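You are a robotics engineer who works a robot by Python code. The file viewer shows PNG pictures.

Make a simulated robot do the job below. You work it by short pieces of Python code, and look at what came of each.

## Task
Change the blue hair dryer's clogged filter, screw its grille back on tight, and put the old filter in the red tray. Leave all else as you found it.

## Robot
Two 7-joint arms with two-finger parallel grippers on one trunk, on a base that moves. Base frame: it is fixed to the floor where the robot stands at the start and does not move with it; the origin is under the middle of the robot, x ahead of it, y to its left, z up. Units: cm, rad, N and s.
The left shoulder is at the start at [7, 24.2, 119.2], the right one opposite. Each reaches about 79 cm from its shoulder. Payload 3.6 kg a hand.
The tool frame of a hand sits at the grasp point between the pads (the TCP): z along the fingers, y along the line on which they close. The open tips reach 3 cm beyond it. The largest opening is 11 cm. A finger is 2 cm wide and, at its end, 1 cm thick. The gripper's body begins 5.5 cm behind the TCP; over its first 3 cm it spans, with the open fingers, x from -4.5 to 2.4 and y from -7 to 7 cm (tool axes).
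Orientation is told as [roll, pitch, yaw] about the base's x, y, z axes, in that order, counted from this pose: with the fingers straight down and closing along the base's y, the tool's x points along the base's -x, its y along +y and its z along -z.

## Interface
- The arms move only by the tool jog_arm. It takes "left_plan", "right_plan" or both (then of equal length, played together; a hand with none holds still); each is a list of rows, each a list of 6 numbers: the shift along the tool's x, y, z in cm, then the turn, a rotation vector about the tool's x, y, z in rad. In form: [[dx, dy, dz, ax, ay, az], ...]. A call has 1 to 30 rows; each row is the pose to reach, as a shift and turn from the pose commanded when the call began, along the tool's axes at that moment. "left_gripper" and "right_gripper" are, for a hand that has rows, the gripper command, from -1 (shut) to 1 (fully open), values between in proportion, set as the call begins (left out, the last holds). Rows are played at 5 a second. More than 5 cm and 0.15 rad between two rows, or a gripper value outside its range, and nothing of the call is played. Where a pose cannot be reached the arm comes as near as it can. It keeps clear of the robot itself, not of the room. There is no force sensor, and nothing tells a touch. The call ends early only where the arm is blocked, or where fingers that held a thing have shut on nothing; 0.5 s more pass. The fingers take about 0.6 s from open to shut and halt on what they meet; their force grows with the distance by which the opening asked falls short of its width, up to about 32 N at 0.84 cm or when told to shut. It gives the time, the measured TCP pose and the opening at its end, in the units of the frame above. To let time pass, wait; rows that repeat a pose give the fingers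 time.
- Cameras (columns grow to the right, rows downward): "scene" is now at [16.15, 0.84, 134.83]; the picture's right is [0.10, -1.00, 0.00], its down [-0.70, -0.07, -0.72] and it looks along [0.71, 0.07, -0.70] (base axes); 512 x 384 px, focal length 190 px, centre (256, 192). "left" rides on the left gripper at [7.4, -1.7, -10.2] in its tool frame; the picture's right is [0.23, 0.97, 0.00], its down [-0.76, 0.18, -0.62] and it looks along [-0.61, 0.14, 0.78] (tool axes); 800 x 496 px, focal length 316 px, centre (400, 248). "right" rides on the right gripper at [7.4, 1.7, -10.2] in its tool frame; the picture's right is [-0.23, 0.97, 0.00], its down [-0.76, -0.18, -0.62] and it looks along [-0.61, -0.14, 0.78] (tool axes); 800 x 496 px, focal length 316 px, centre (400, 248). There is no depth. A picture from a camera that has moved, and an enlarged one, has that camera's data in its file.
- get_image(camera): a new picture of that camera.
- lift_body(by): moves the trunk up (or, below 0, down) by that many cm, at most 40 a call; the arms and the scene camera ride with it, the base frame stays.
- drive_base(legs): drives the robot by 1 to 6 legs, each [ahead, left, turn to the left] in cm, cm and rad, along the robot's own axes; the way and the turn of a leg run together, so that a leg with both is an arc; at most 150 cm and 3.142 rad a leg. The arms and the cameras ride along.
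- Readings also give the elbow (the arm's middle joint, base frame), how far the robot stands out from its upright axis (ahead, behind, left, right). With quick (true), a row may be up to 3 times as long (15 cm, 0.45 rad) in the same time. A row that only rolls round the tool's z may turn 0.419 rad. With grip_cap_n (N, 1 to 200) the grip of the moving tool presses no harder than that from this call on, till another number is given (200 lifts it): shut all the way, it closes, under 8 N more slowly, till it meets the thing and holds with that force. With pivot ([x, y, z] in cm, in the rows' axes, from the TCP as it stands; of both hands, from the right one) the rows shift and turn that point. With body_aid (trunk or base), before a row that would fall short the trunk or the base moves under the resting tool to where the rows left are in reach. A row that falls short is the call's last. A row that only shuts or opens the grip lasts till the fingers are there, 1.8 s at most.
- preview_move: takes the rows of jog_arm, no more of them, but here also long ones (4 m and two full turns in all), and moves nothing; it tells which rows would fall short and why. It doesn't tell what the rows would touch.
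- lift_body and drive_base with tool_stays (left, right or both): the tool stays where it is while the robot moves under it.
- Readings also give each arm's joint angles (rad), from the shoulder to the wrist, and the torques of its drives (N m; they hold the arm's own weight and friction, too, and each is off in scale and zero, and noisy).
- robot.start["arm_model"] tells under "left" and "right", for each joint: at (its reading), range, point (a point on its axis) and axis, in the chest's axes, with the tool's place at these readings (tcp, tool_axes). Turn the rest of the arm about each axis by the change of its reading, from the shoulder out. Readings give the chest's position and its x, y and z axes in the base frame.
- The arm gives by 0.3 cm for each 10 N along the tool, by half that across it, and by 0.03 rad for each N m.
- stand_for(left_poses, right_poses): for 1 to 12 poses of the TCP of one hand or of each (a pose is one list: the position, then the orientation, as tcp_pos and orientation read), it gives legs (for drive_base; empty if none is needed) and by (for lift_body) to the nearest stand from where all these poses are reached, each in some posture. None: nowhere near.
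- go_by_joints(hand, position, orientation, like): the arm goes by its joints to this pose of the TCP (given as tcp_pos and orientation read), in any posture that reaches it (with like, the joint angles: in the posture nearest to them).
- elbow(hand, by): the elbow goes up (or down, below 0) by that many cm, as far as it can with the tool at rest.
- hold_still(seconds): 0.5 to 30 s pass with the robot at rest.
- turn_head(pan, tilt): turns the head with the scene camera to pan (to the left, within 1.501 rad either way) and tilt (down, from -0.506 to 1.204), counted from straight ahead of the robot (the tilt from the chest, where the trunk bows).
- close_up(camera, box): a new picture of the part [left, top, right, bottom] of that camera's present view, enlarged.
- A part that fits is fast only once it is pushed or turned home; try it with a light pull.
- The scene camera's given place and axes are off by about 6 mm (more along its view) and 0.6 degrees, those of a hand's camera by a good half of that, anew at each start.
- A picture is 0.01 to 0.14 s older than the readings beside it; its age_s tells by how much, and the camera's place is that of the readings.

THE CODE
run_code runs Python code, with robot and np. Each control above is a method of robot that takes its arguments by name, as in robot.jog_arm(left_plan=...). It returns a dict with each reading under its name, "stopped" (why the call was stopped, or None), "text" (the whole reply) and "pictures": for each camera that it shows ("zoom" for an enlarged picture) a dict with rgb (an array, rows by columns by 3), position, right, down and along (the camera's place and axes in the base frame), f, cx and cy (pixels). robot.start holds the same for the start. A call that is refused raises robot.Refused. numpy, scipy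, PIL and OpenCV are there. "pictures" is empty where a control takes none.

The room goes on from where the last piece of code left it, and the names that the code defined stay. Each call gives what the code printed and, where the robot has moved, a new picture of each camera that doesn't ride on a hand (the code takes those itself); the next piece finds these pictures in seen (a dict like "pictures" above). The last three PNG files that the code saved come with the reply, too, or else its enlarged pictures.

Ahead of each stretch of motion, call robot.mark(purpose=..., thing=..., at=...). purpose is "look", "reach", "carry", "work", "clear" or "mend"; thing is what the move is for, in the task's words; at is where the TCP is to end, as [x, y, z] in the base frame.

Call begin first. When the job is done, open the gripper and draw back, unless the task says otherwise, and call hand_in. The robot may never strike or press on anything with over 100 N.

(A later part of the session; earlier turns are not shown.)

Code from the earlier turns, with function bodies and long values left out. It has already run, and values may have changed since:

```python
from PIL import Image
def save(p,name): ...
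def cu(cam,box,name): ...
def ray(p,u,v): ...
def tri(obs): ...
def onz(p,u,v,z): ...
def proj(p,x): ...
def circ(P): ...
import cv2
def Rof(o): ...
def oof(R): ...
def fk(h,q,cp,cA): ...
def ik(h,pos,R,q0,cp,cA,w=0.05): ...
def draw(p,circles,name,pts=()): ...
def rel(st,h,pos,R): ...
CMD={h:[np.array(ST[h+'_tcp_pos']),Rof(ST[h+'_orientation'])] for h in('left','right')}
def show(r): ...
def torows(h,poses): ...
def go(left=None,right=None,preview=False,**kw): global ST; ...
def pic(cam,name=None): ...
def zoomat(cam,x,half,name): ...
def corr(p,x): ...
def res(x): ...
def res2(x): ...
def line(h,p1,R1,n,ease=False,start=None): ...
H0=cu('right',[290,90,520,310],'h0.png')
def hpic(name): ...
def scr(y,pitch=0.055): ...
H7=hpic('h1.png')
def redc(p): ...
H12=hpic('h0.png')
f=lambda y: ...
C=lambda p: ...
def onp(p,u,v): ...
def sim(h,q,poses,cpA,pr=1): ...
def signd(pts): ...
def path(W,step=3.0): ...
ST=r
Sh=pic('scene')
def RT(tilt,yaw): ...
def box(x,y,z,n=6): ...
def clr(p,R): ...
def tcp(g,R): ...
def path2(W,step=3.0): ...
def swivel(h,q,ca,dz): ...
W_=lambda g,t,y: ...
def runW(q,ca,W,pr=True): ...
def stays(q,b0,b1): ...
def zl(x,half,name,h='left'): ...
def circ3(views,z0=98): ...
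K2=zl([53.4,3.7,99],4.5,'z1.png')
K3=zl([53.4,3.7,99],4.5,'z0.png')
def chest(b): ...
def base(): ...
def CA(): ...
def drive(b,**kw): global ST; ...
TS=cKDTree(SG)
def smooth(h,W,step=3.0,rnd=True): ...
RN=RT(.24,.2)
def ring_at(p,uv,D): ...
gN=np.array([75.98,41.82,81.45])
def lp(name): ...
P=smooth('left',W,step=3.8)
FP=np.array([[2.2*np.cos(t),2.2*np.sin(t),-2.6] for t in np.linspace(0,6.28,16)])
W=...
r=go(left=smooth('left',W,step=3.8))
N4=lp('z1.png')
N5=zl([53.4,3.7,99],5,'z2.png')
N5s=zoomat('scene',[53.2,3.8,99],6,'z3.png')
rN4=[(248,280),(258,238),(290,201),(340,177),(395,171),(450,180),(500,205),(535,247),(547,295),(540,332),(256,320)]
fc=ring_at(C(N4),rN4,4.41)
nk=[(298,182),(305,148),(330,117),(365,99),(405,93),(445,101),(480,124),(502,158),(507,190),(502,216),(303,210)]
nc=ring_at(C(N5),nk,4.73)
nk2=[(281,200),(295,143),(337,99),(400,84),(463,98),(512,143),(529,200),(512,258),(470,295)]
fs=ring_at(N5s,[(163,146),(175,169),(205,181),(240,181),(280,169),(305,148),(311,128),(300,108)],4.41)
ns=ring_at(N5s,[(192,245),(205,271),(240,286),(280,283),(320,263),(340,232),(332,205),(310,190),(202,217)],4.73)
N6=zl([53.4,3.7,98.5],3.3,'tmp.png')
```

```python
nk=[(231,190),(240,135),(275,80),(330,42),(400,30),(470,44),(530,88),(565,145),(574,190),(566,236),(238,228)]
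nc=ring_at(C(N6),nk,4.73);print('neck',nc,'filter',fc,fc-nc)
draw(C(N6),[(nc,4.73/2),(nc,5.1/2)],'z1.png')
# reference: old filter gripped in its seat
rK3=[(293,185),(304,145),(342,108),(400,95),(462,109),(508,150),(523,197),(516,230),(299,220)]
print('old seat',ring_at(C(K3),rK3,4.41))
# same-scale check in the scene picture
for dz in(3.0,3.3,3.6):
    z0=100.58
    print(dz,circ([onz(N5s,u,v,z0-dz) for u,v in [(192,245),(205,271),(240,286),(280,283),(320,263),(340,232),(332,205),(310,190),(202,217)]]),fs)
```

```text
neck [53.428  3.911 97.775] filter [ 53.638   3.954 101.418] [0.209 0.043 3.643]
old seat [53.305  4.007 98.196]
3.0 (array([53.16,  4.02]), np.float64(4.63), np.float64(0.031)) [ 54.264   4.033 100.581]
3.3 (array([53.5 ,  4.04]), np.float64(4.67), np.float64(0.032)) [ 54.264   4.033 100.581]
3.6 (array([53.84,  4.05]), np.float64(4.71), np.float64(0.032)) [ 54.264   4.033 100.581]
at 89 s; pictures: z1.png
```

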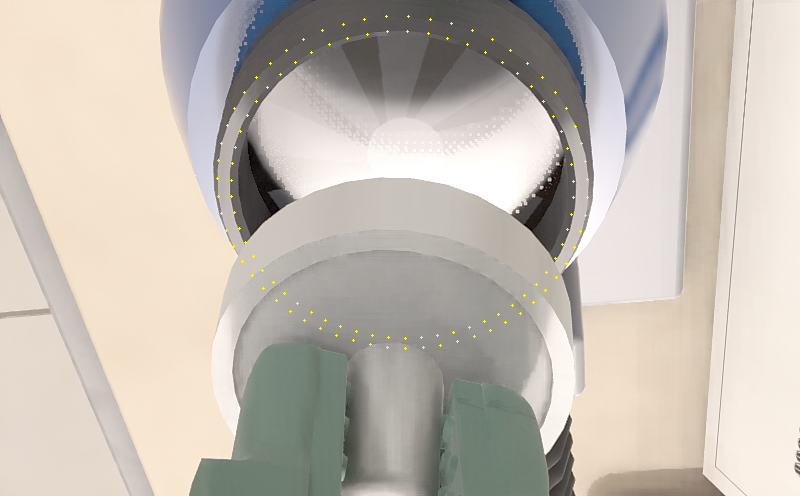

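```python
T0=np.array(ST['left_tcp_pos']);pc,Rc=CMD['left'][0].copy(),CMD['left'][1].copy();print(pc)
r=go(left=line('left',pc+[-0.2,-0.02,-2.25],Rc,3,True))
N7=zl([53.4,3.8,98.3],3.3,'tmp.png');N7['rgb']=(255*(N7['rgb']/255.)**0.55).astype('uint8');save(N7,'z1.png')
N7s=zoomat('scene',[53.6,3.9,98],5,'z3.png')
print(fc+np.array(ST['left_tcp_pos'])-T0-nc)
```

```text
[ 52.939   3.918 105.143]
t 89.7 stopped None
left [52.88, 3.94, 102.72] [0.001, -0.241, -0.248] w 1.11 q [1.312, 1.152, -1.031, 2.244, 2.112, -2.25, 2.304] tq [7.71, 3.26, 3.51, -0.3, -0.42, -0.2, 0.16] el [52.05, 32.95, 114.81]
right [42.29, -23.52, 106.61] [0.001, 0.0, -0.556] w 5.79 q [2.007, -0.035, -1.834, 1.098, -1.733, 1.772, -2.813] tq [16.59, 2.47, 5.51, -2.69, -0.02, 0.02, 0.02] el [14.21, -30.33, 127.24]
[0.019 0.083 1.473]
at 90 s; pictures: scene, tmp.png, z1.png, z3.png
```

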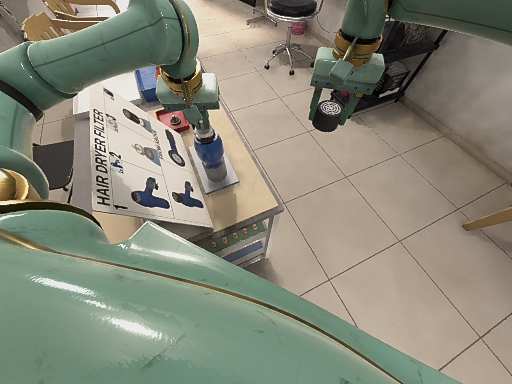

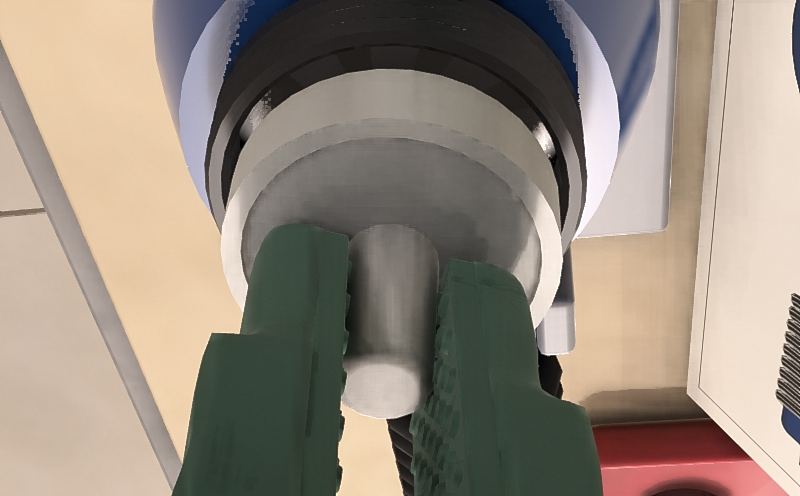

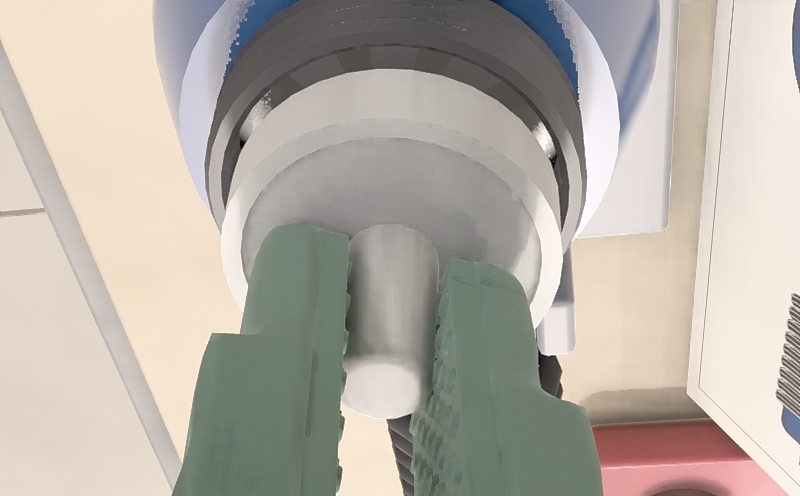

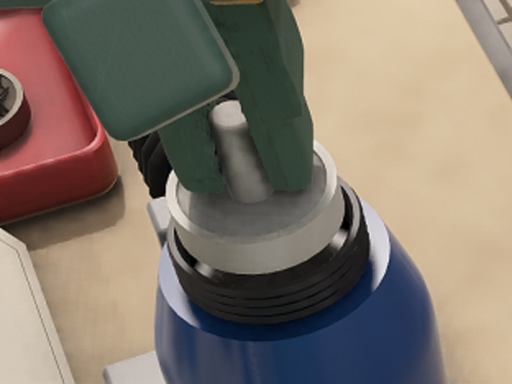

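```python
robot.mark(purpose='work',thing="new filter",at=[52.8,3.9,101.3])
r=go(left=line('left',CMD['left'][0]+[0,-0.05,-1.5],Rc,4))
N8=zl([53.4,3.7,99],4.5,'z1.png')
N8s=zoomat('scene',[53.6,3.9,98],5,'z3.png')
print(fc+np.array(ST['left_tcp_pos'])-T0-nc,CMD['left'][0])
```

```text
t 90.7 stopped None
left [52.93, 3.88, 101.25] [0.001, -0.241, -0.248] w 1.11 q [1.264, 1.155, -1.026, 2.246, 2.047, -2.208, 2.272] tq [7.3, 4.06, 3.27, -0.39, -0.43, -0.27, 0.17] el [51.58, 33.36, 113.8]
right [42.26, -23.52, 106.63] [0.001, 0.0, -0.556] w 5.79 q [2.007, -0.035, -1.834, 1.098, -1.733, 1.772, -2.813] tq [16.05, 2.93, 5.81, -2.36, -0.03, -0.05, 0.04] el [14.21, -30.33, 127.24]
[0.069 0.023 0.003] [ 52.739   3.848 101.393]
at 91 s; pictures: scene, z1.png, z3.png
```

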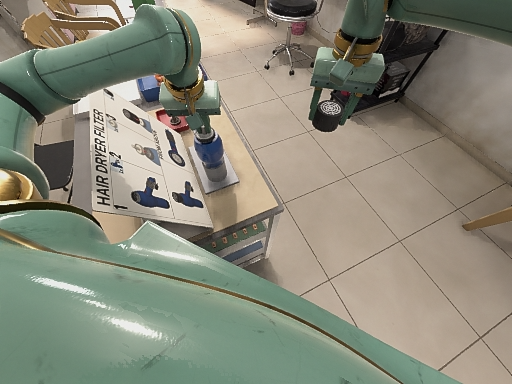

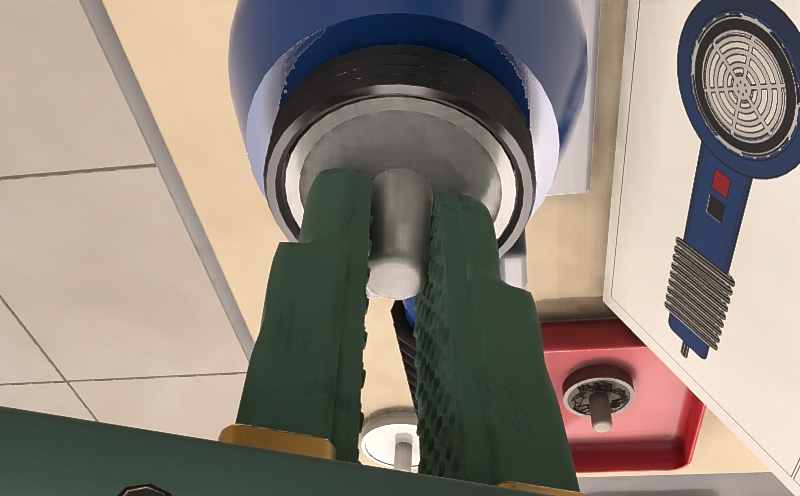

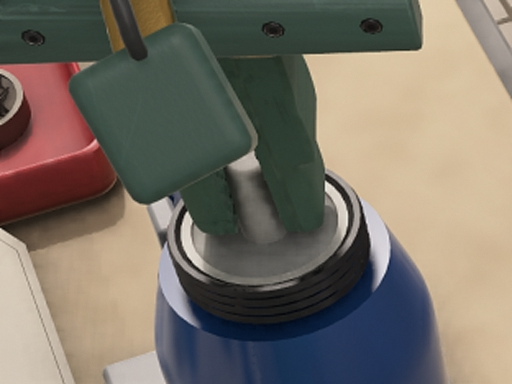

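```python
r=go(left=line('left',CMD['left'][0]+[-0.03,0,-0.3],Rc,2))
N9=zl([53.4,3.7,99],4.5,'z1.png')
N9s=zoomat('scene',[53.6,3.9,98],5,'z3.png')
print(fc+np.array(ST['left_tcp_pos'])-T0-nc,CMD['left'][0])
# where the left hand would ride when the base goes back
b0=base();q=runW(ST['left_joint angles'],CA(),[W_([53.3,3.8,104],.24,-.25),W_([52,6,111],.24,-.25)])
for t in np.linspace(0,1,7):
    bb=b0*(1-t)+np.array([0,0,0])*t;p,R,pts=fk('left',q,*chest(bb));pr=fk('right',ST['right_joint angles'],*chest(bb))[0]
    print(p.round(1),pts[3].round(0),clr(p,R)[0],round(signd(pts),1),pr.round(1))
```

```text
t 91.2 stopped None
left [52.83, 3.91, 101.22] [-0.001, -0.241, -0.248] w 1.11 q [1.26, 1.155, -1.026, 2.25, 2.046, -2.204, 2.274] tq [6.42, 3.95, 2.34, -0.45, -0.39, -0.47, 0.18] el [51.58, 33.36, 113.8]
right [42.23, -23.71, 106.51] [0.001, 0.0, -0.556] w 5.79 q [2.007, -0.035, -1.834, 1.098, -1.733, 1.772, -2.813] tq [16.01, 2.52, 6.07, -2.15, -0.09, -0.01, -0.04] el [14.21, -30.33, 127.24]
[-0.031  0.053 -0.027] [ 52.709   3.848 101.093]
  [ 52.8   3.9 105.9] [ 1.43  1.15 -1.05  2.23  2.25 -2.33  2.35] [ 52.  33. 116.] err 0.0 arm 11.1 hand 13.7 5.5
  [ 51.5   6.1 112.9] [ 1.72  1.19 -1.12  2.24  2.59 -2.49  2.49] [ 52.  34. 121.] err 0.0 arm 13.5 hand 15.4 10.1
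[ 51.5   6.1 112.9] [ 52.  34. 121.] 16.4 14.4 [ 42.4 -23.6 106.8]
[ 51.5  10.8 112.9] [ 49.  38. 121.] 12.3 15.3 [ 46.1 -19.8 106.8]
[ 50.6  15.5 112.9] [ 44.  42. 121.] 8.2 16.7 [ 49.1 -15.6 106.8]
[ 49.   20.  112.9] [ 39.  46. 121.] 4.9 18.7 [ 51.3 -11.  106.8]
[ 46.5  24.3 112.9] [ 34.  49. 121.] 4.4 21.2 [ 52.8  -6.2 106.8]
[ 43.4  28.2 112.9] [ 28.  51. 121.] 4.4 24.1 [ 53.4  -1.2 106.8]
[ 39.6  31.7 112.9] [ 21.  52. 121.] 5.7 25.9 [ 53.2   3.8 106.8]
at 91 s; pictures: scene, z1.png, z3.png
```

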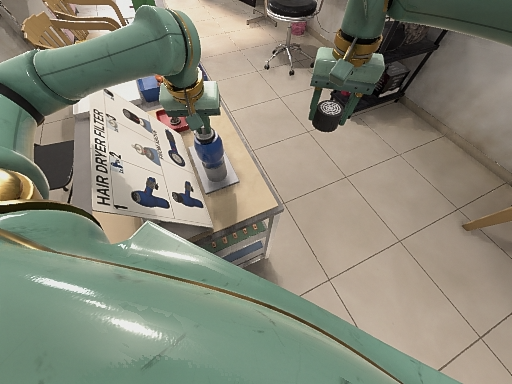

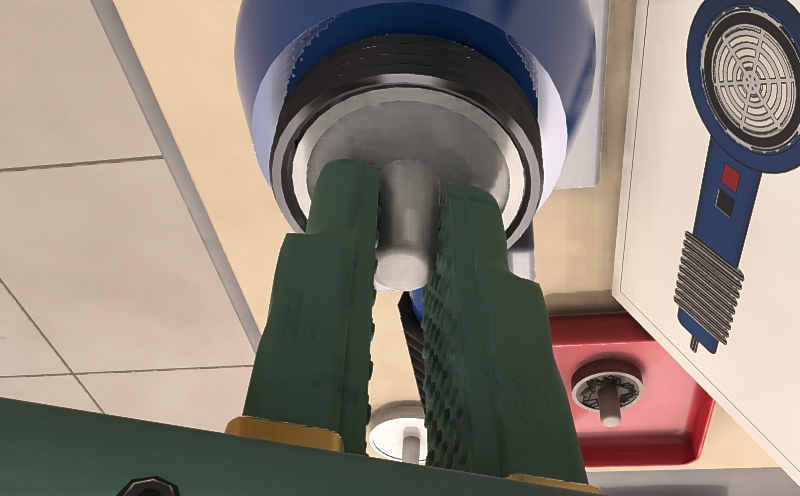

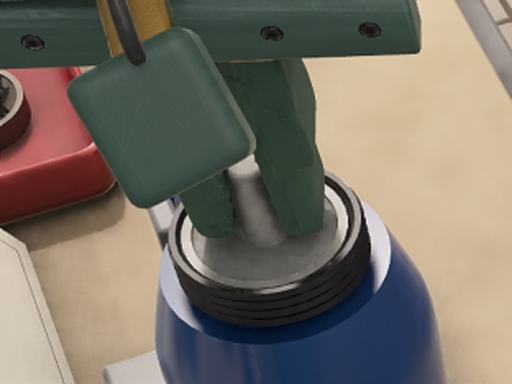

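```python
robot.mark(purpose='clear',thing="new filter",at=[52.8,3.9,114])
r=go(left=[(CMD['left'][0]+[0,0,0.15],Rc)]*2,left_gripper=-0.3)
if r['left_grip_width']<2.5: raise SystemExit
r=go(left=smooth('left',[(CMD['left'][0]+[0,0,12.7],Rc)],step=3.8))
N10s=zoomat('scene',[53.6,3.9,98],5,'z1.png')
N10=zl([53.4,3.8,98.5],5,'z2.png')
assert not r['stopped']
robot.mark(purpose='carry',thing="hair dryer's grille",at=[53.2,3.9,101.8])
r=drive([0.0,0.0,0.0])
M1=hpic('h1.png')
```

```text
t 91.7 stopped None
left [52.84, 3.91, 101.19] [-0.002, -0.24, -0.247] w 3.79 q [1.26, 1.154, -1.026, 2.248, 2.044, -2.204, 2.272] tq [6.53, 3.65, 2.3, -0.4, -0.32, -0.25, 0.19] el [51.4, 33.19, 114.03]
right [42.24, -23.7, 106.5] [0.001, 0.0, -0.556] w 5.79 q [2.007, -0.035, -1.834, 1.098, -1.733, 1.772, -2.813] tq [16.69, 2.77, 5.59, -2.48, -0.09, -0.03, -0.01] el [14.21, -30.33, 127.24]
t 93.2 stopped None
left [52.79, 3.95, 113.72] [-0.001, -0.239, -0.249] w 3.83 q [1.89, 1.133, -1.302, 2.143, 2.532, -2.395, 2.405] tq [8.07, -0.81, 3.28, -2.27, -0.4, -0.28, 0.18] el [52.49, 31.79, 122.36]
right [42.4, -23.6, 106.64] [0.001, 0.002, -0.556] w 5.79 q [2.007, -0.035, -1.834, 1.098, -1.733, 1.772, -2.813] tq [17.2, 3.68, 6.0, -2.4, 0.01, 0.16, -0.01] el [14.21, -30.33, 127.24]
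t 95.7 stopped None
left [41.94, 31.15, 113.84] [-0.002, -0.238, 0.506] w 3.83 q [1.892, 1.131, -1.302, 2.142, 2.532, -2.396, 2.403] tq [8.6, -1.64, 3.27, -2.57, -0.31, -0.35, 0.21] el [22.13, 51.21, 122.8]
right [53.22, 3.95, 106.53] [0.003, 0.0, 0.198] w 5.79 q [2.009, -0.035, -1.833, 1.1, -1.733, 1.773, -2.813] tq [16.47, 2.57, 5.84, -2.47, -0.05, 0.06, -0.01] el [37.17, -20.23, 127.35]
[-0.04   0.098  0.002] [-0.02, -0.04, -0.0] [5.16, 0.11, 119.34] [58.8, 29.9, 58.2, 29.8]
at 96 s; pictures: scene, z1.png, z2.png, h1.png
```

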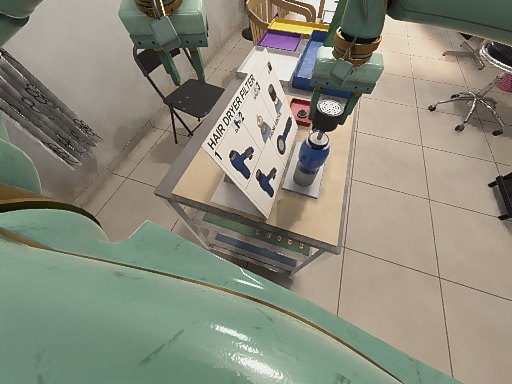

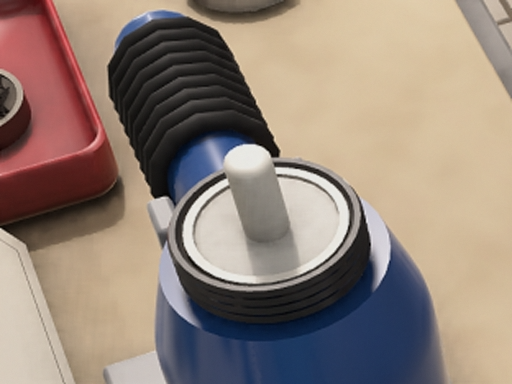

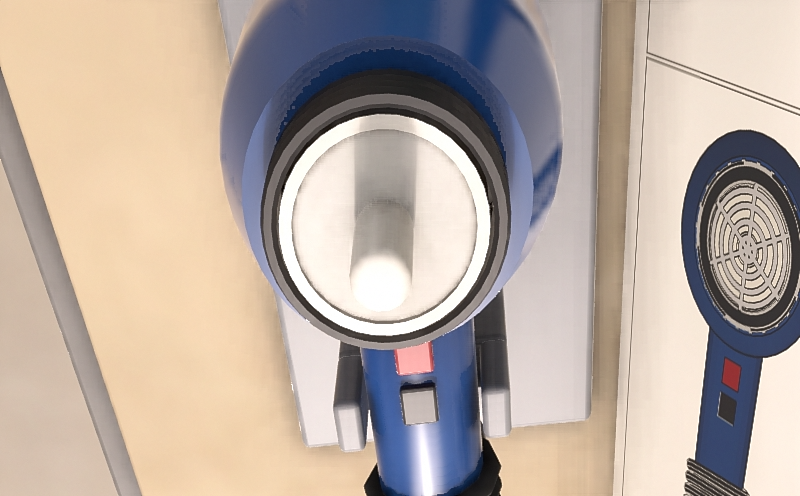

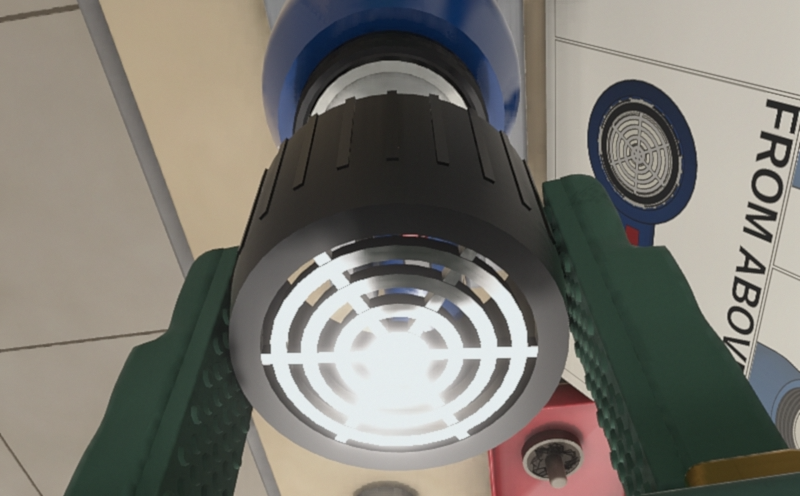

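```python
r=go(right=line('right',[53.12,3.78,102.45],Rof([0,0,0.2]),4,True))
M2=hpic('h1.png')
M2s=zoomat('scene',[53.2,3.9,98],6,'z2.png')
ims=[cv2.resize(h['rgb'][30:230,225:575],None,fx=2,fy=2,interpolation=cv2.INTER_CUBIC) for h in(H12,M2)]
Image.fromarray(np.clip(np.vstack(ims)*1.6,0,255).astype('uint8')).save('cmp.png')
```

```text
t 96.8 stopped None
left [41.96, 31.11, 113.86] [-0.002, -0.238, 0.506] w 3.83 q [1.892, 1.131, -1.302, 2.142, 2.532, -2.396, 2.403] tq [8.17, -1.02, 3.34, -2.38, -0.35, -0.31, 0.2] el [22.45, 51.31, 122.63]
right [53.13, 3.78, 102.66] [0.003, 0.0, 0.198] w 5.79 q [1.937, -0.023, -1.852, 1.138, -1.761, 1.693, -2.751] tq [16.64, 2.9, 6.17, -1.95, -0.07, -0.08, 0.04] el [37.65, -20.39, 125.28]
at 97 s; pictures: scene, h1.png, z2.png, cmp.png
```

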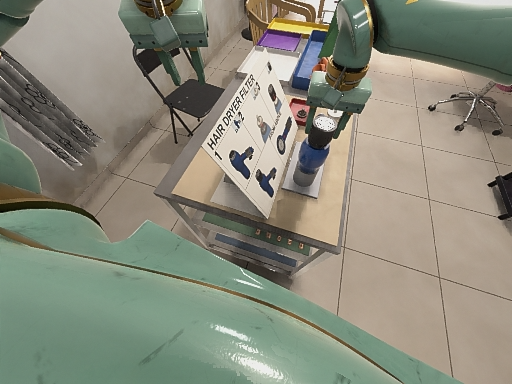

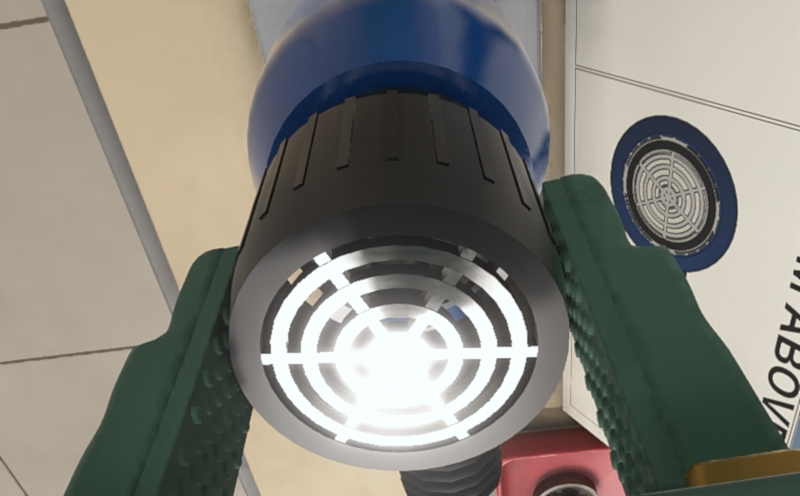

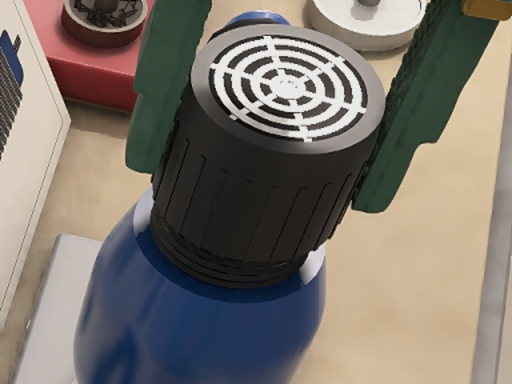

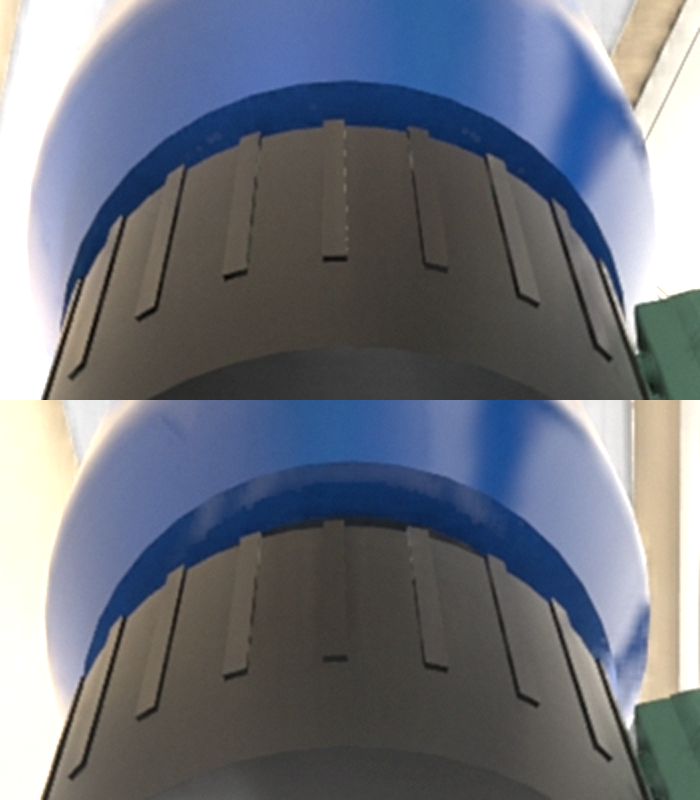

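```python
AX=np.array([53.25,3.86])
robot.mark(purpose='work',thing="hair dryer's grille",at=[53.25,3.86,101.4])
r=go(right=line('right',[*AX,101.5],Rof([0,0,0.2]),3))
M3=hpic('h1.png')
M3s=zoomat('scene',[53.2,3.9,98],6,'z2.png')
def band(h):
    im=cv2.GaussianBlur(h['rgb'].astype(float),(0,0),1)[45:110,402:412].mean(1)
    return im
def cmpim(hs,name='cmp.png'):
    ims=[cv2.resize(h['rgb'][50:110,340:460],None,fx=3,fy=5,interpolation=cv2.INTER_CUBIC) for h in hs]
    Image.fromarray(np.clip(np.hstack(ims)*2.0,0,255).astype('uint8')).save(name)
cmpim([H12,M3])
if r['right_tcp_pos'][2]<101.95:
    f=lambda y:(np.array([*AX,101.5+0.048*(y-0.2)]),Rof([0,0,y]))
    r=go(right=[f(y) for y in np.linspace(0.2,-5.55,22)[1:]])
    M4=hpic('h1.png');M4s=zoomat('scene',[53.2,3.9,96],9,'z2.png');cmpim([H12,M3,M4,H7])
```

```text
t 97.7 stopped None
left [41.96, 31.11, 113.85] [-0.002, -0.238, 0.506] w 3.83 q [1.892, 1.131, -1.302, 2.142, 2.532, -2.396, 2.403] tq [8.32, -1.16, 3.37, -2.33, -0.34, -0.33, 0.19] el [22.45, 51.31, 122.63]
right [53.1, 3.78, 101.8] [0.003, 0.001, 0.198] w 5.79 q [1.92, -0.026, -1.857, 1.131, -1.765, 1.681, -2.747] tq [16.28, 2.0, 6.08, -2.52, -0.16, -0.15, -0.04] el [37.66, -20.59, 124.65]
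t 102.3 stopped None
left [41.91, 31.1, 113.88] [0.0, -0.24, 0.507] w 3.83 q [1.892, 1.131, -1.304, 2.142, 2.534, -2.396, 2.403] tq [8.12, -1.18, 3.24, -2.26, -0.36, -0.29, 0.19] el [22.45, 51.31, 122.63]
right [53.08, 3.76, 101.41] [0.004, 0.006, 0.731] w 5.79 q [1.662, -0.012, -1.435, 1.119, -2.365, 2.063, 2.838] tq [15.67, 1.96, 5.52, 0.42, -1.04, -0.66, 0.09] el [38.25, -20.92, 117.76]
at 102 s; pictures: scene, h1.png, z2.png, cmp.png
```

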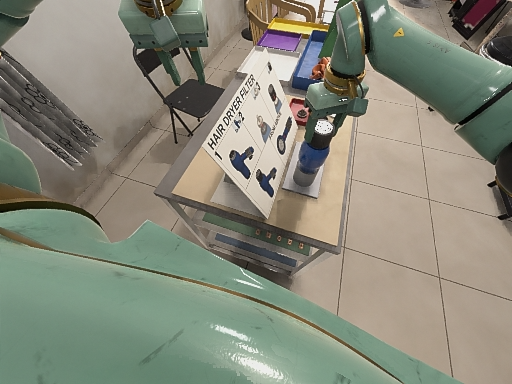

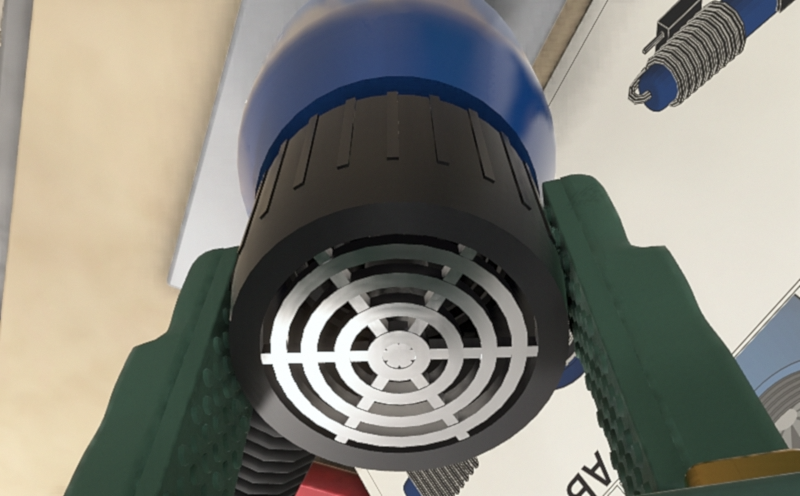

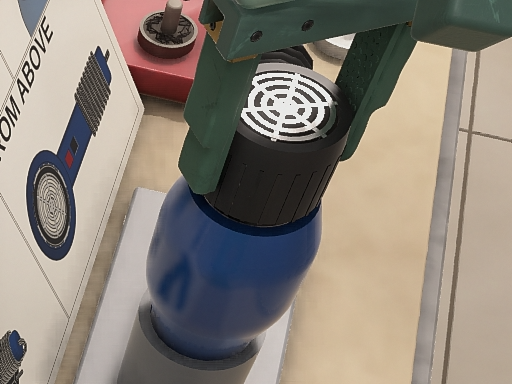

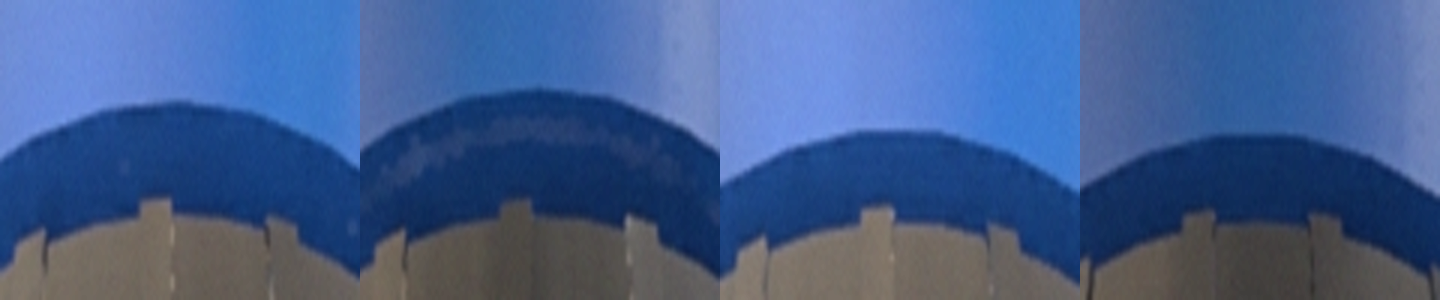

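```python
AX=np.array([53.22,3.85])
def stroke(z,y0=0.25,y1=-5.55):
    r=go(right=[(np.array([*AX,z]),CMD['right'][1])],right_gripper=0.35)
    assert r['right_grip_width']>6.9
    n=int(np.ceil((y0+5.55)/0.4))
    r=go(right=[(np.array([*AX,z]),Rof([0,0,y])) for y in np.linspace(-5.55,y0,n+1)[1:]])
    assert not r['stopped']
    r=go(right=[tuple(CMD['right'])],right_gripper=-1)
    h0=hpic('h0.png')
    n=int(np.ceil((y0-y1)/0.3))
    r=go(right=[(np.array([*AX,z+0.052*(y-y0)]),Rof([0,0,y])) for y in np.linspace(y0,y1,n+1)[1:]])
    assert not r['stopped']
    return h0,hpic('h1.png')
def show(r):
    h='right';print('t',r['time'],r['stopped'],r[h+'_tcp_pos'],r[h+'_orientation'],'w',r[h+'_grip_width'],'q',r[h+'_joint angles'],'tq',r[h+'_joint torques'])
robot.mark(purpose='work',thing="hair dryer's grille",at=[53.22,3.85,100.7])
M5,M6=stroke(101.3)
M7,M8=stroke(101.0)
M8s=zoomat('scene',[53.2,3.9,96],9,'z2.png');cmpim([M5,M6,M8,H0])
```

```text
t 103.0 None [53.14, 3.72, 101.4] [-0.005, 0.002, 0.731] w 7.38 q [1.662, -0.01, -1.436, 1.129, -2.374, 2.061, 2.847] tq [16.74, 0.67, 5.75, 1.14, -0.15, -0.02, 0.04]
t 106.5 None [53.14, 3.76, 101.44] [0.0, -0.005, 0.249] w 7.38 q [1.92, -0.028, -1.871, 1.136, -1.754, 1.66, -2.787] tq [16.18, 2.39, 6.42, -2.0, -0.04, -0.07, 0.06]
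t 107.4 None [53.22, 3.71, 101.35] [0.003, -0.007, 0.252] w 5.83 q [1.92, -0.026, -1.869, 1.138, -1.754, 1.658, -2.786] tq [15.78, 2.46, 5.75, -2.14, -0.01, 0.15, -0.03]
t 112.0 None [53.1, 3.82, 101.18] [0.003, 0.006, 0.732] w 5.83 q [1.658, -0.012, -1.44, 1.121, -2.365, 2.056, 2.843] tq [16.72, 1.02, 5.7, 1.12, -0.36, -0.42, 0.0]
t 112.6 None [53.22, 3.74, 101.02] [0.001, 0.001, 0.733] w 7.44 q [1.655, -0.009, -1.438, 1.127, -2.368, 2.049, 2.85] tq [15.92, 0.94, 6.36, 1.14, -0.13, -0.09, 0.08]
t 116.2 None [52.97, 3.65, 101.16] [0.002, -0.002, 0.254] w 7.44 q [1.922, -0.026, -1.878, 1.138, -1.742, 1.655, -2.793] tq [16.48, 2.2, 6.27, -2.12, -0.16, -0.1, 0.07]
t 117.2 None [53.06, 3.67, 101.06] [0.001, -0.002, 0.252] w 5.89 q [1.922, -0.028, -1.878, 1.138, -1.744, 1.655, -2.787] tq [17.07, 1.74, 5.97, -1.94, -0.03, 0.2, 0.01]
t 121.7 None [53.23, 3.69, 100.95] [0.001, 0.008, 0.73] w 5.89 q [1.655, -0.012, -1.449, 1.122, -2.358, 2.046, 2.854] tq [16.36, 1.1, 5.93, 0.97, -0.5, -0.38, 0.05]
at 122 s; pictures: scene, h1.png, z2.png, cmp.png
```

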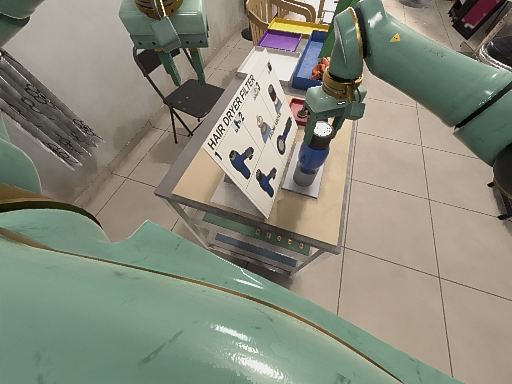

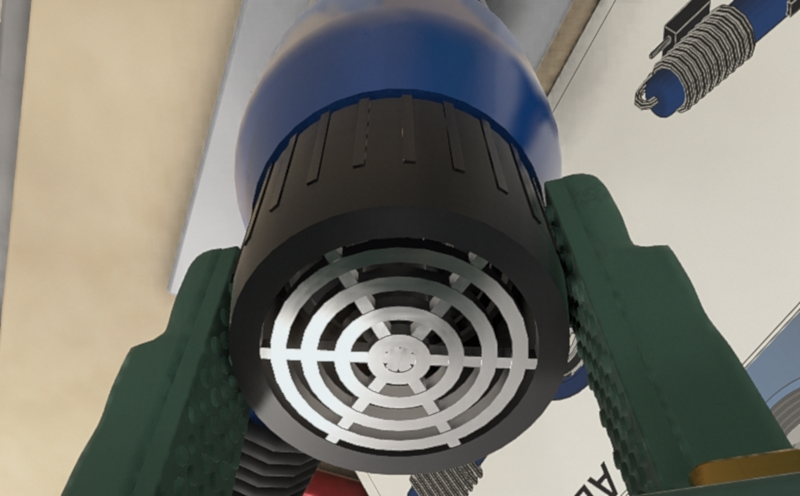

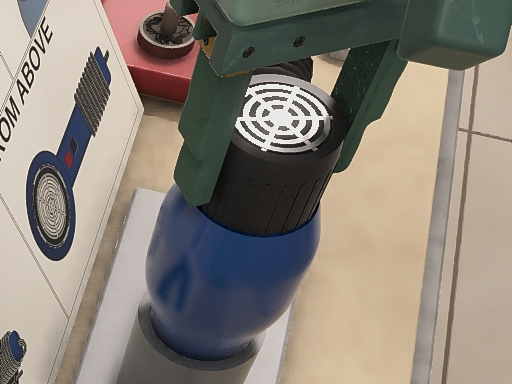

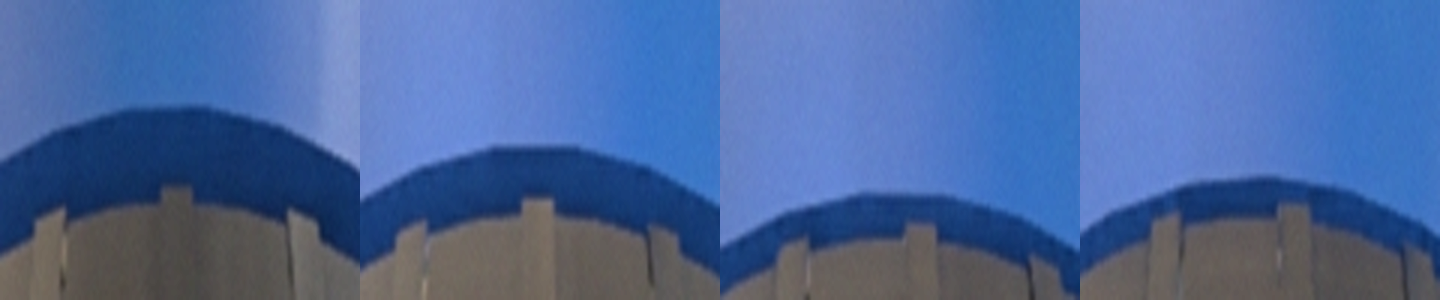

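```python
AX=np.array([53.22,3.82]);z=100.78
r=go(right=[(np.array([*AX,z]),CMD['right'][1])],right_gripper=0.35)
assert r['right_grip_width']>6.9
Y0=-2.55
r=go(right=[(np.array([*AX,z]),Rof([0,0,y])) for y in np.linspace(-5.55,Y0,9)[1:]])
r=go(right=[tuple(CMD['right'])],right_gripper=-1)
T1=hpic('h0.png');T1s=cu('scene',[265,110,365,205],'s0.png')
f=lambda y:(np.array([*AX,z+0.05*(y-Y0)]),Rof([0,0,y]))
y=Y0-1.2
r=go(right=[f(t) for t in np.linspace(Y0,y,7)[1:]])
def lag(): return (ST['right_orientation'][2]-y+np.pi)%(2*np.pi)-np.pi
print('lag',lag())
while abs(r['right_joint torques'][6])<0.3 and lag()<0.02 and not r['stopped'] and y>Y0-1.75:
    y-=0.15;r=go(right=[f(y)]);print(y-Y0,'lag',lag())
T2=hpic('h1.png');T2s=cu('scene',[265,110,365,205],'s1.png')
cmpim([T1,T2,H0])
```

```text
t 122.2 None [53.22, 3.74, 100.84] [-0.001, 0.0, 0.726] w 7.46 q [1.655, -0.005, -1.445, 1.133, -2.361, 2.04, 2.861] tq [16.09, 0.78, 6.59, 0.8, -0.11, -0.02, 0.08]
t 124.5 None [53.2, 3.79, 100.8] [0.006, -0.003, -2.548] w 7.46 q [1.838, -0.01, -1.744, 1.134, -1.937, 1.772, -0.017] tq [16.88, 1.12, 6.18, -1.46, -0.04, 0.07, 0.01]
t 125.4 None [53.11, 3.76, 100.81] [0.006, -0.005, -2.548] w 5.83 q [1.838, -0.012, -1.744, 1.133, -1.937, 1.773, -0.019] tq [16.39, 1.41, 5.62, -2.12, -0.34, -0.26, -0.04]
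t 127.2 None [53.16, 3.74, 100.87] [0.006, -0.001, 2.535] w 5.85 q [1.77, -0.009, -1.637, 1.124, -2.084, 1.868, 1.141] tq [17.25, 1.35, 6.42, -1.2, -0.37, -0.15, 0.12]
lag 0.0018146928204139101
t 127.7 None [53.08, 3.77, 100.82] [0.007, 0.003, 2.388] w 5.85 q [1.763, -0.007, -1.625, 1.129, -2.103, 1.878, 1.29] tq [16.47, 2.57, 5.98, -1.05, -0.26, 0.08, 0.16]
-1.35 lag 0.004814692820414024
t 128.3 None [53.05, 3.81, 100.81] [0.005, 0.006, 2.245] w 5.85 q [1.756, -0.009, -1.614, 1.129, -2.121, 1.89, 1.428] tq [15.66, 1.66, 5.6, -0.85, -0.56, -0.06, 0.27]
-1.5 lag 0.011814692820413697
t 128.8 None [53.1, 3.82, 100.81] [0.002, 0.009, 2.113] w 5.83 q [1.749, -0.007, -1.604, 1.131, -2.14, 1.897, 1.559] tq [16.16, 2.3, 5.13, -1.5, -0.26, 0.68, 0.94]
-1.6500000000000004 lag 0.02981469282041438
at 129 s; pictures: scene, h1.png, s1.png, cmp.png
```

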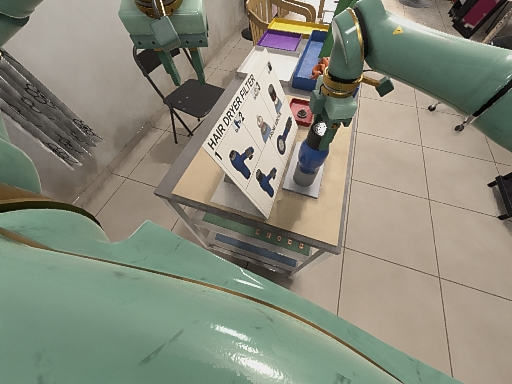

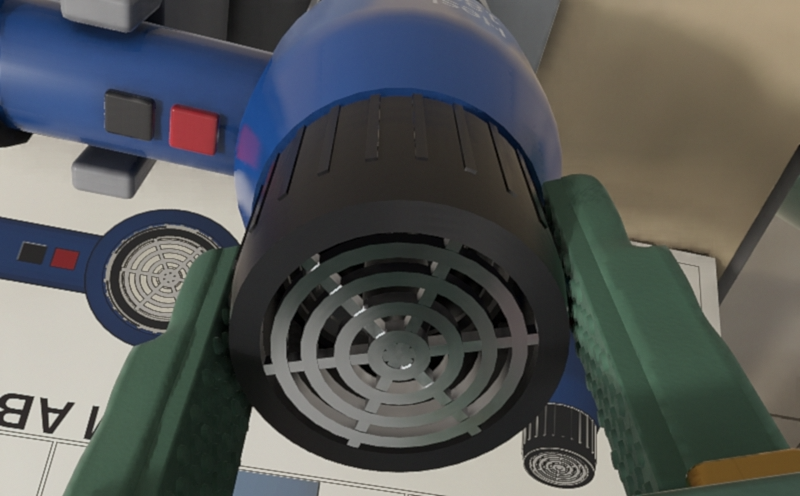

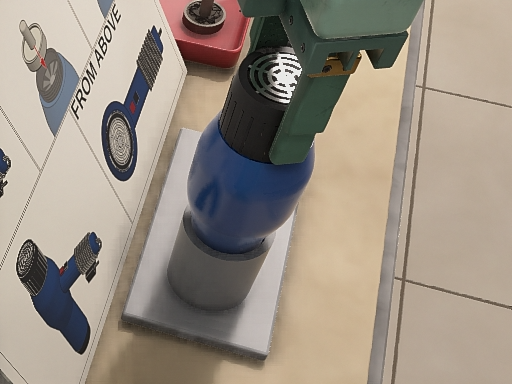

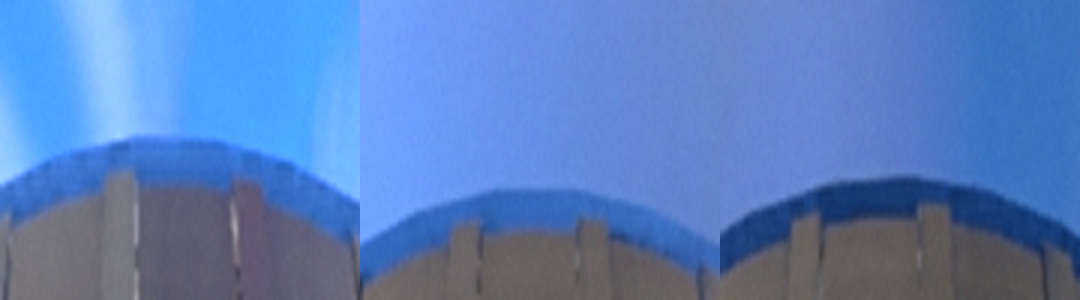

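```python
Image.fromarray(np.hstack([T1['rgb'][:,200:600],T2['rgb'][:,200:600]])).save('cmp.png')
d=np.abs(T1s['rgb'].astype(int)-T2s['rgb'].astype(int));Image.fromarray(np.hstack([T1s['rgb'],np.clip(d*3,0,255).astype('uint8')])).save('cmp2.png')
```

```text
at 129 s; pictures: cmp.png, cmp2.png
```

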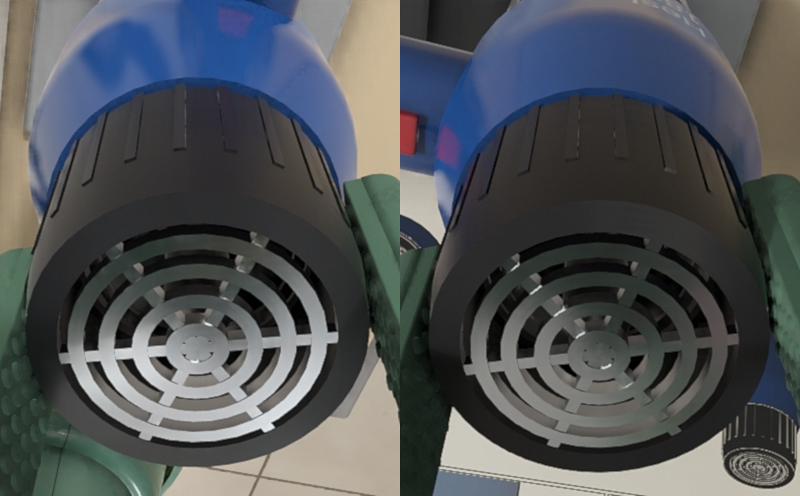

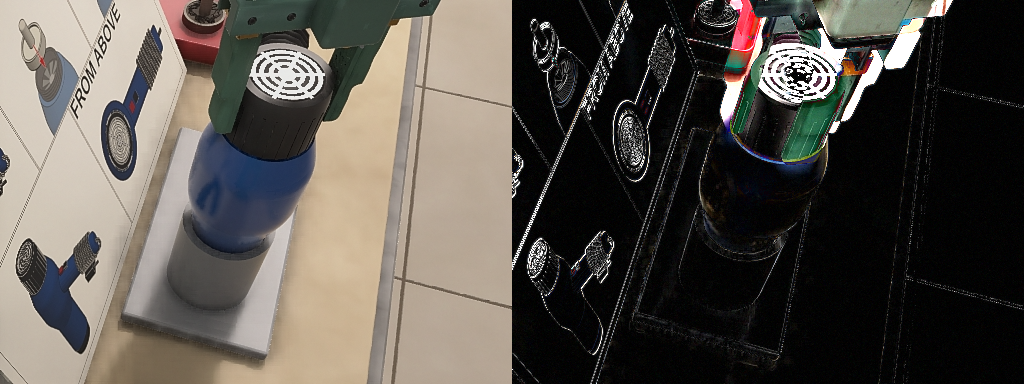

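```python
y-=0.1
r=go(right=[f(y)],right_gripper=-1,grip_cap_n=200);print(lag())
T3=hpic('h1.png');T3s=cu('scene',[265,110,365,205],'s1.png')
Image.fromarray(np.hstack([T2['rgb'][:,200:600],T3['rgb'][:,200:600]])).save('cmp.png')
```

```text
t 129.4 None [53.1, 3.77, 100.76] [0.004, 0.006, 2.015] w 5.84 q [1.744, -0.007, -1.595, 1.124, -2.147, 1.906, 1.646] tq [15.43, 1.67, 5.31, -1.27, 0.02, 0.6, 0.98]
0.03181469282041327
at 129 s; pictures: scene, h1.png, s1.png, cmp.png
```

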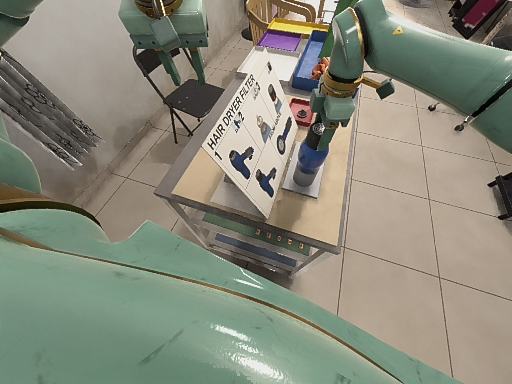

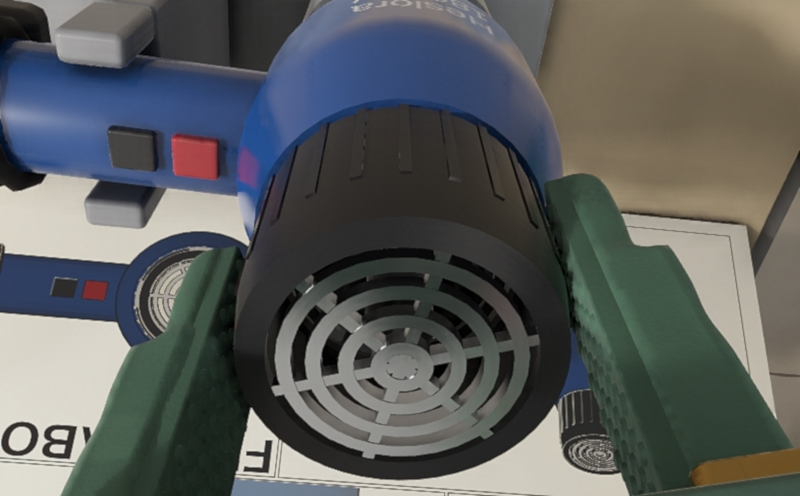

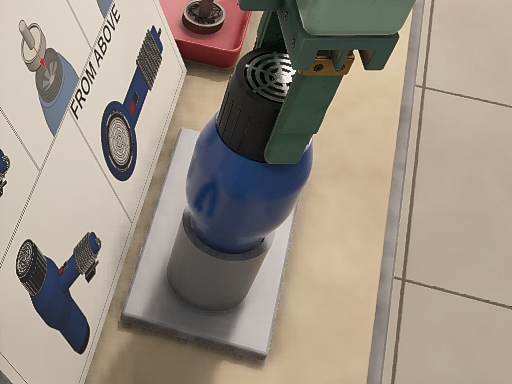

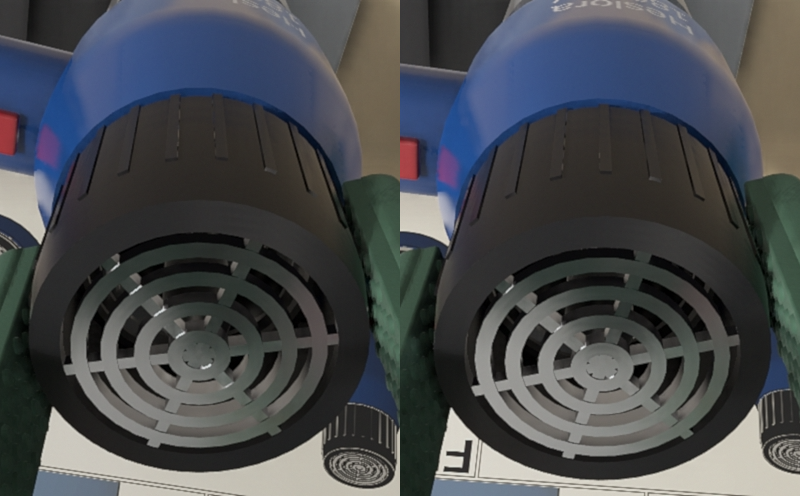

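```python
robot.mark(purpose='clear',thing="hair dryer's grille",at=[49,-6,114])
pr,Rr=CMD['right'][0].copy(),CMD['right'][1].copy()
r=go(right=[(pr,Rr)],right_gripper=1)
assert r['right_grip_width']>9
r=go(right=smooth('right',[(pr+[0,0,6],Rr),(np.array([49,-6,114.]),Rof([0,0,1.6]))],step=3.5))
E1=zl([56,4,96],12,'z1.png','right')
E2=cu('scene',[255,80,385,210],'z2.png')
sn=pic('scene');Image.fromarray(cv2.resize(np.hstack([Sh['rgb'][10:290,140:380],sn['rgb'][10:290,140:380]]),None,fx=2.5,fy=2.5,interpolation=cv2.INTER_CUBIC)).save('cmp.png')
print(ST['left_grip_width'],ST['left_tcp_pos'])
```

```text
t 130.1 None [53.26, 3.79, 100.86] [0.002, 0.005, 1.986] w 11.01 q [1.742, -0.009, -1.593, 1.122, -2.152, 1.906, 1.674] tq [16.24, 1.21, 6.39, -0.14, -0.17, -0.03, 0.04]
t 132.0 None [49.03, -6.1, 114.1] [-0.002, -0.004, 1.604] w 11.01 q [1.963, 0.335, -1.473, 1.515, -2.112, 2.192, 1.983] tq [15.55, 1.28, 6.39, -1.12, 0.02, 0.09, -0.05]
3.83 [41.85, 30.98, 113.99]
at 132 s; pictures: scene, z1.png, z2.png, cmp.png
```

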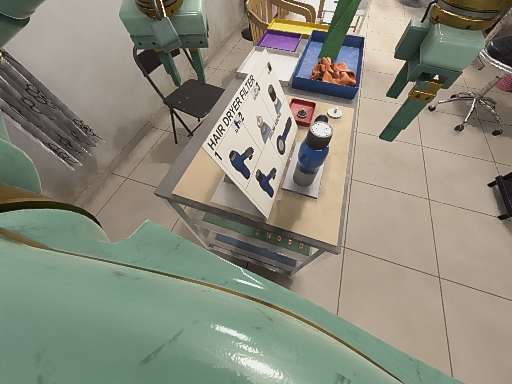

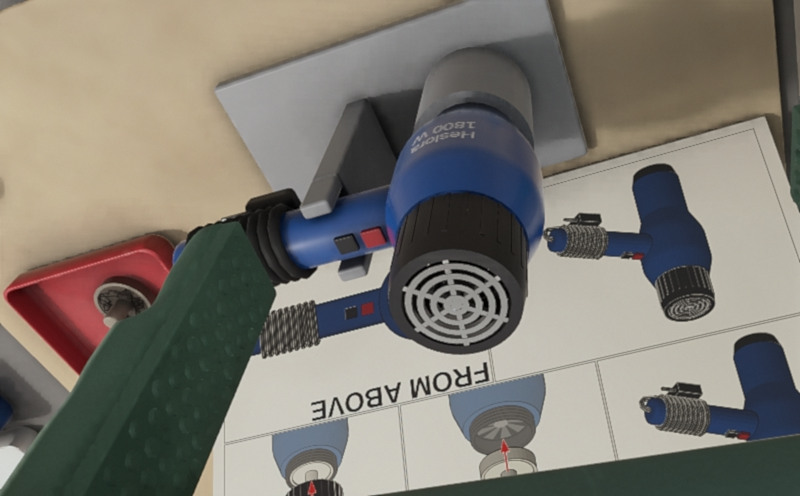

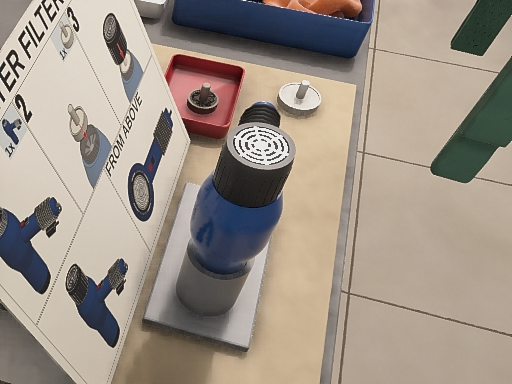

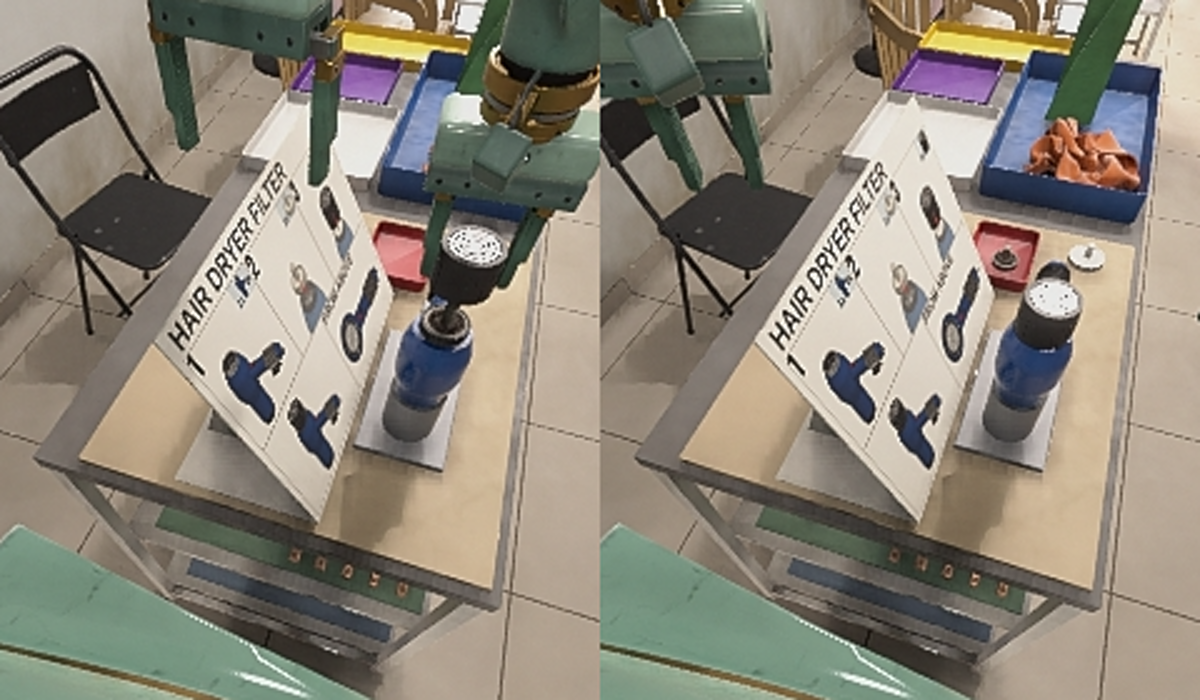

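Request:
hand_in()

```text
Handed in.
```

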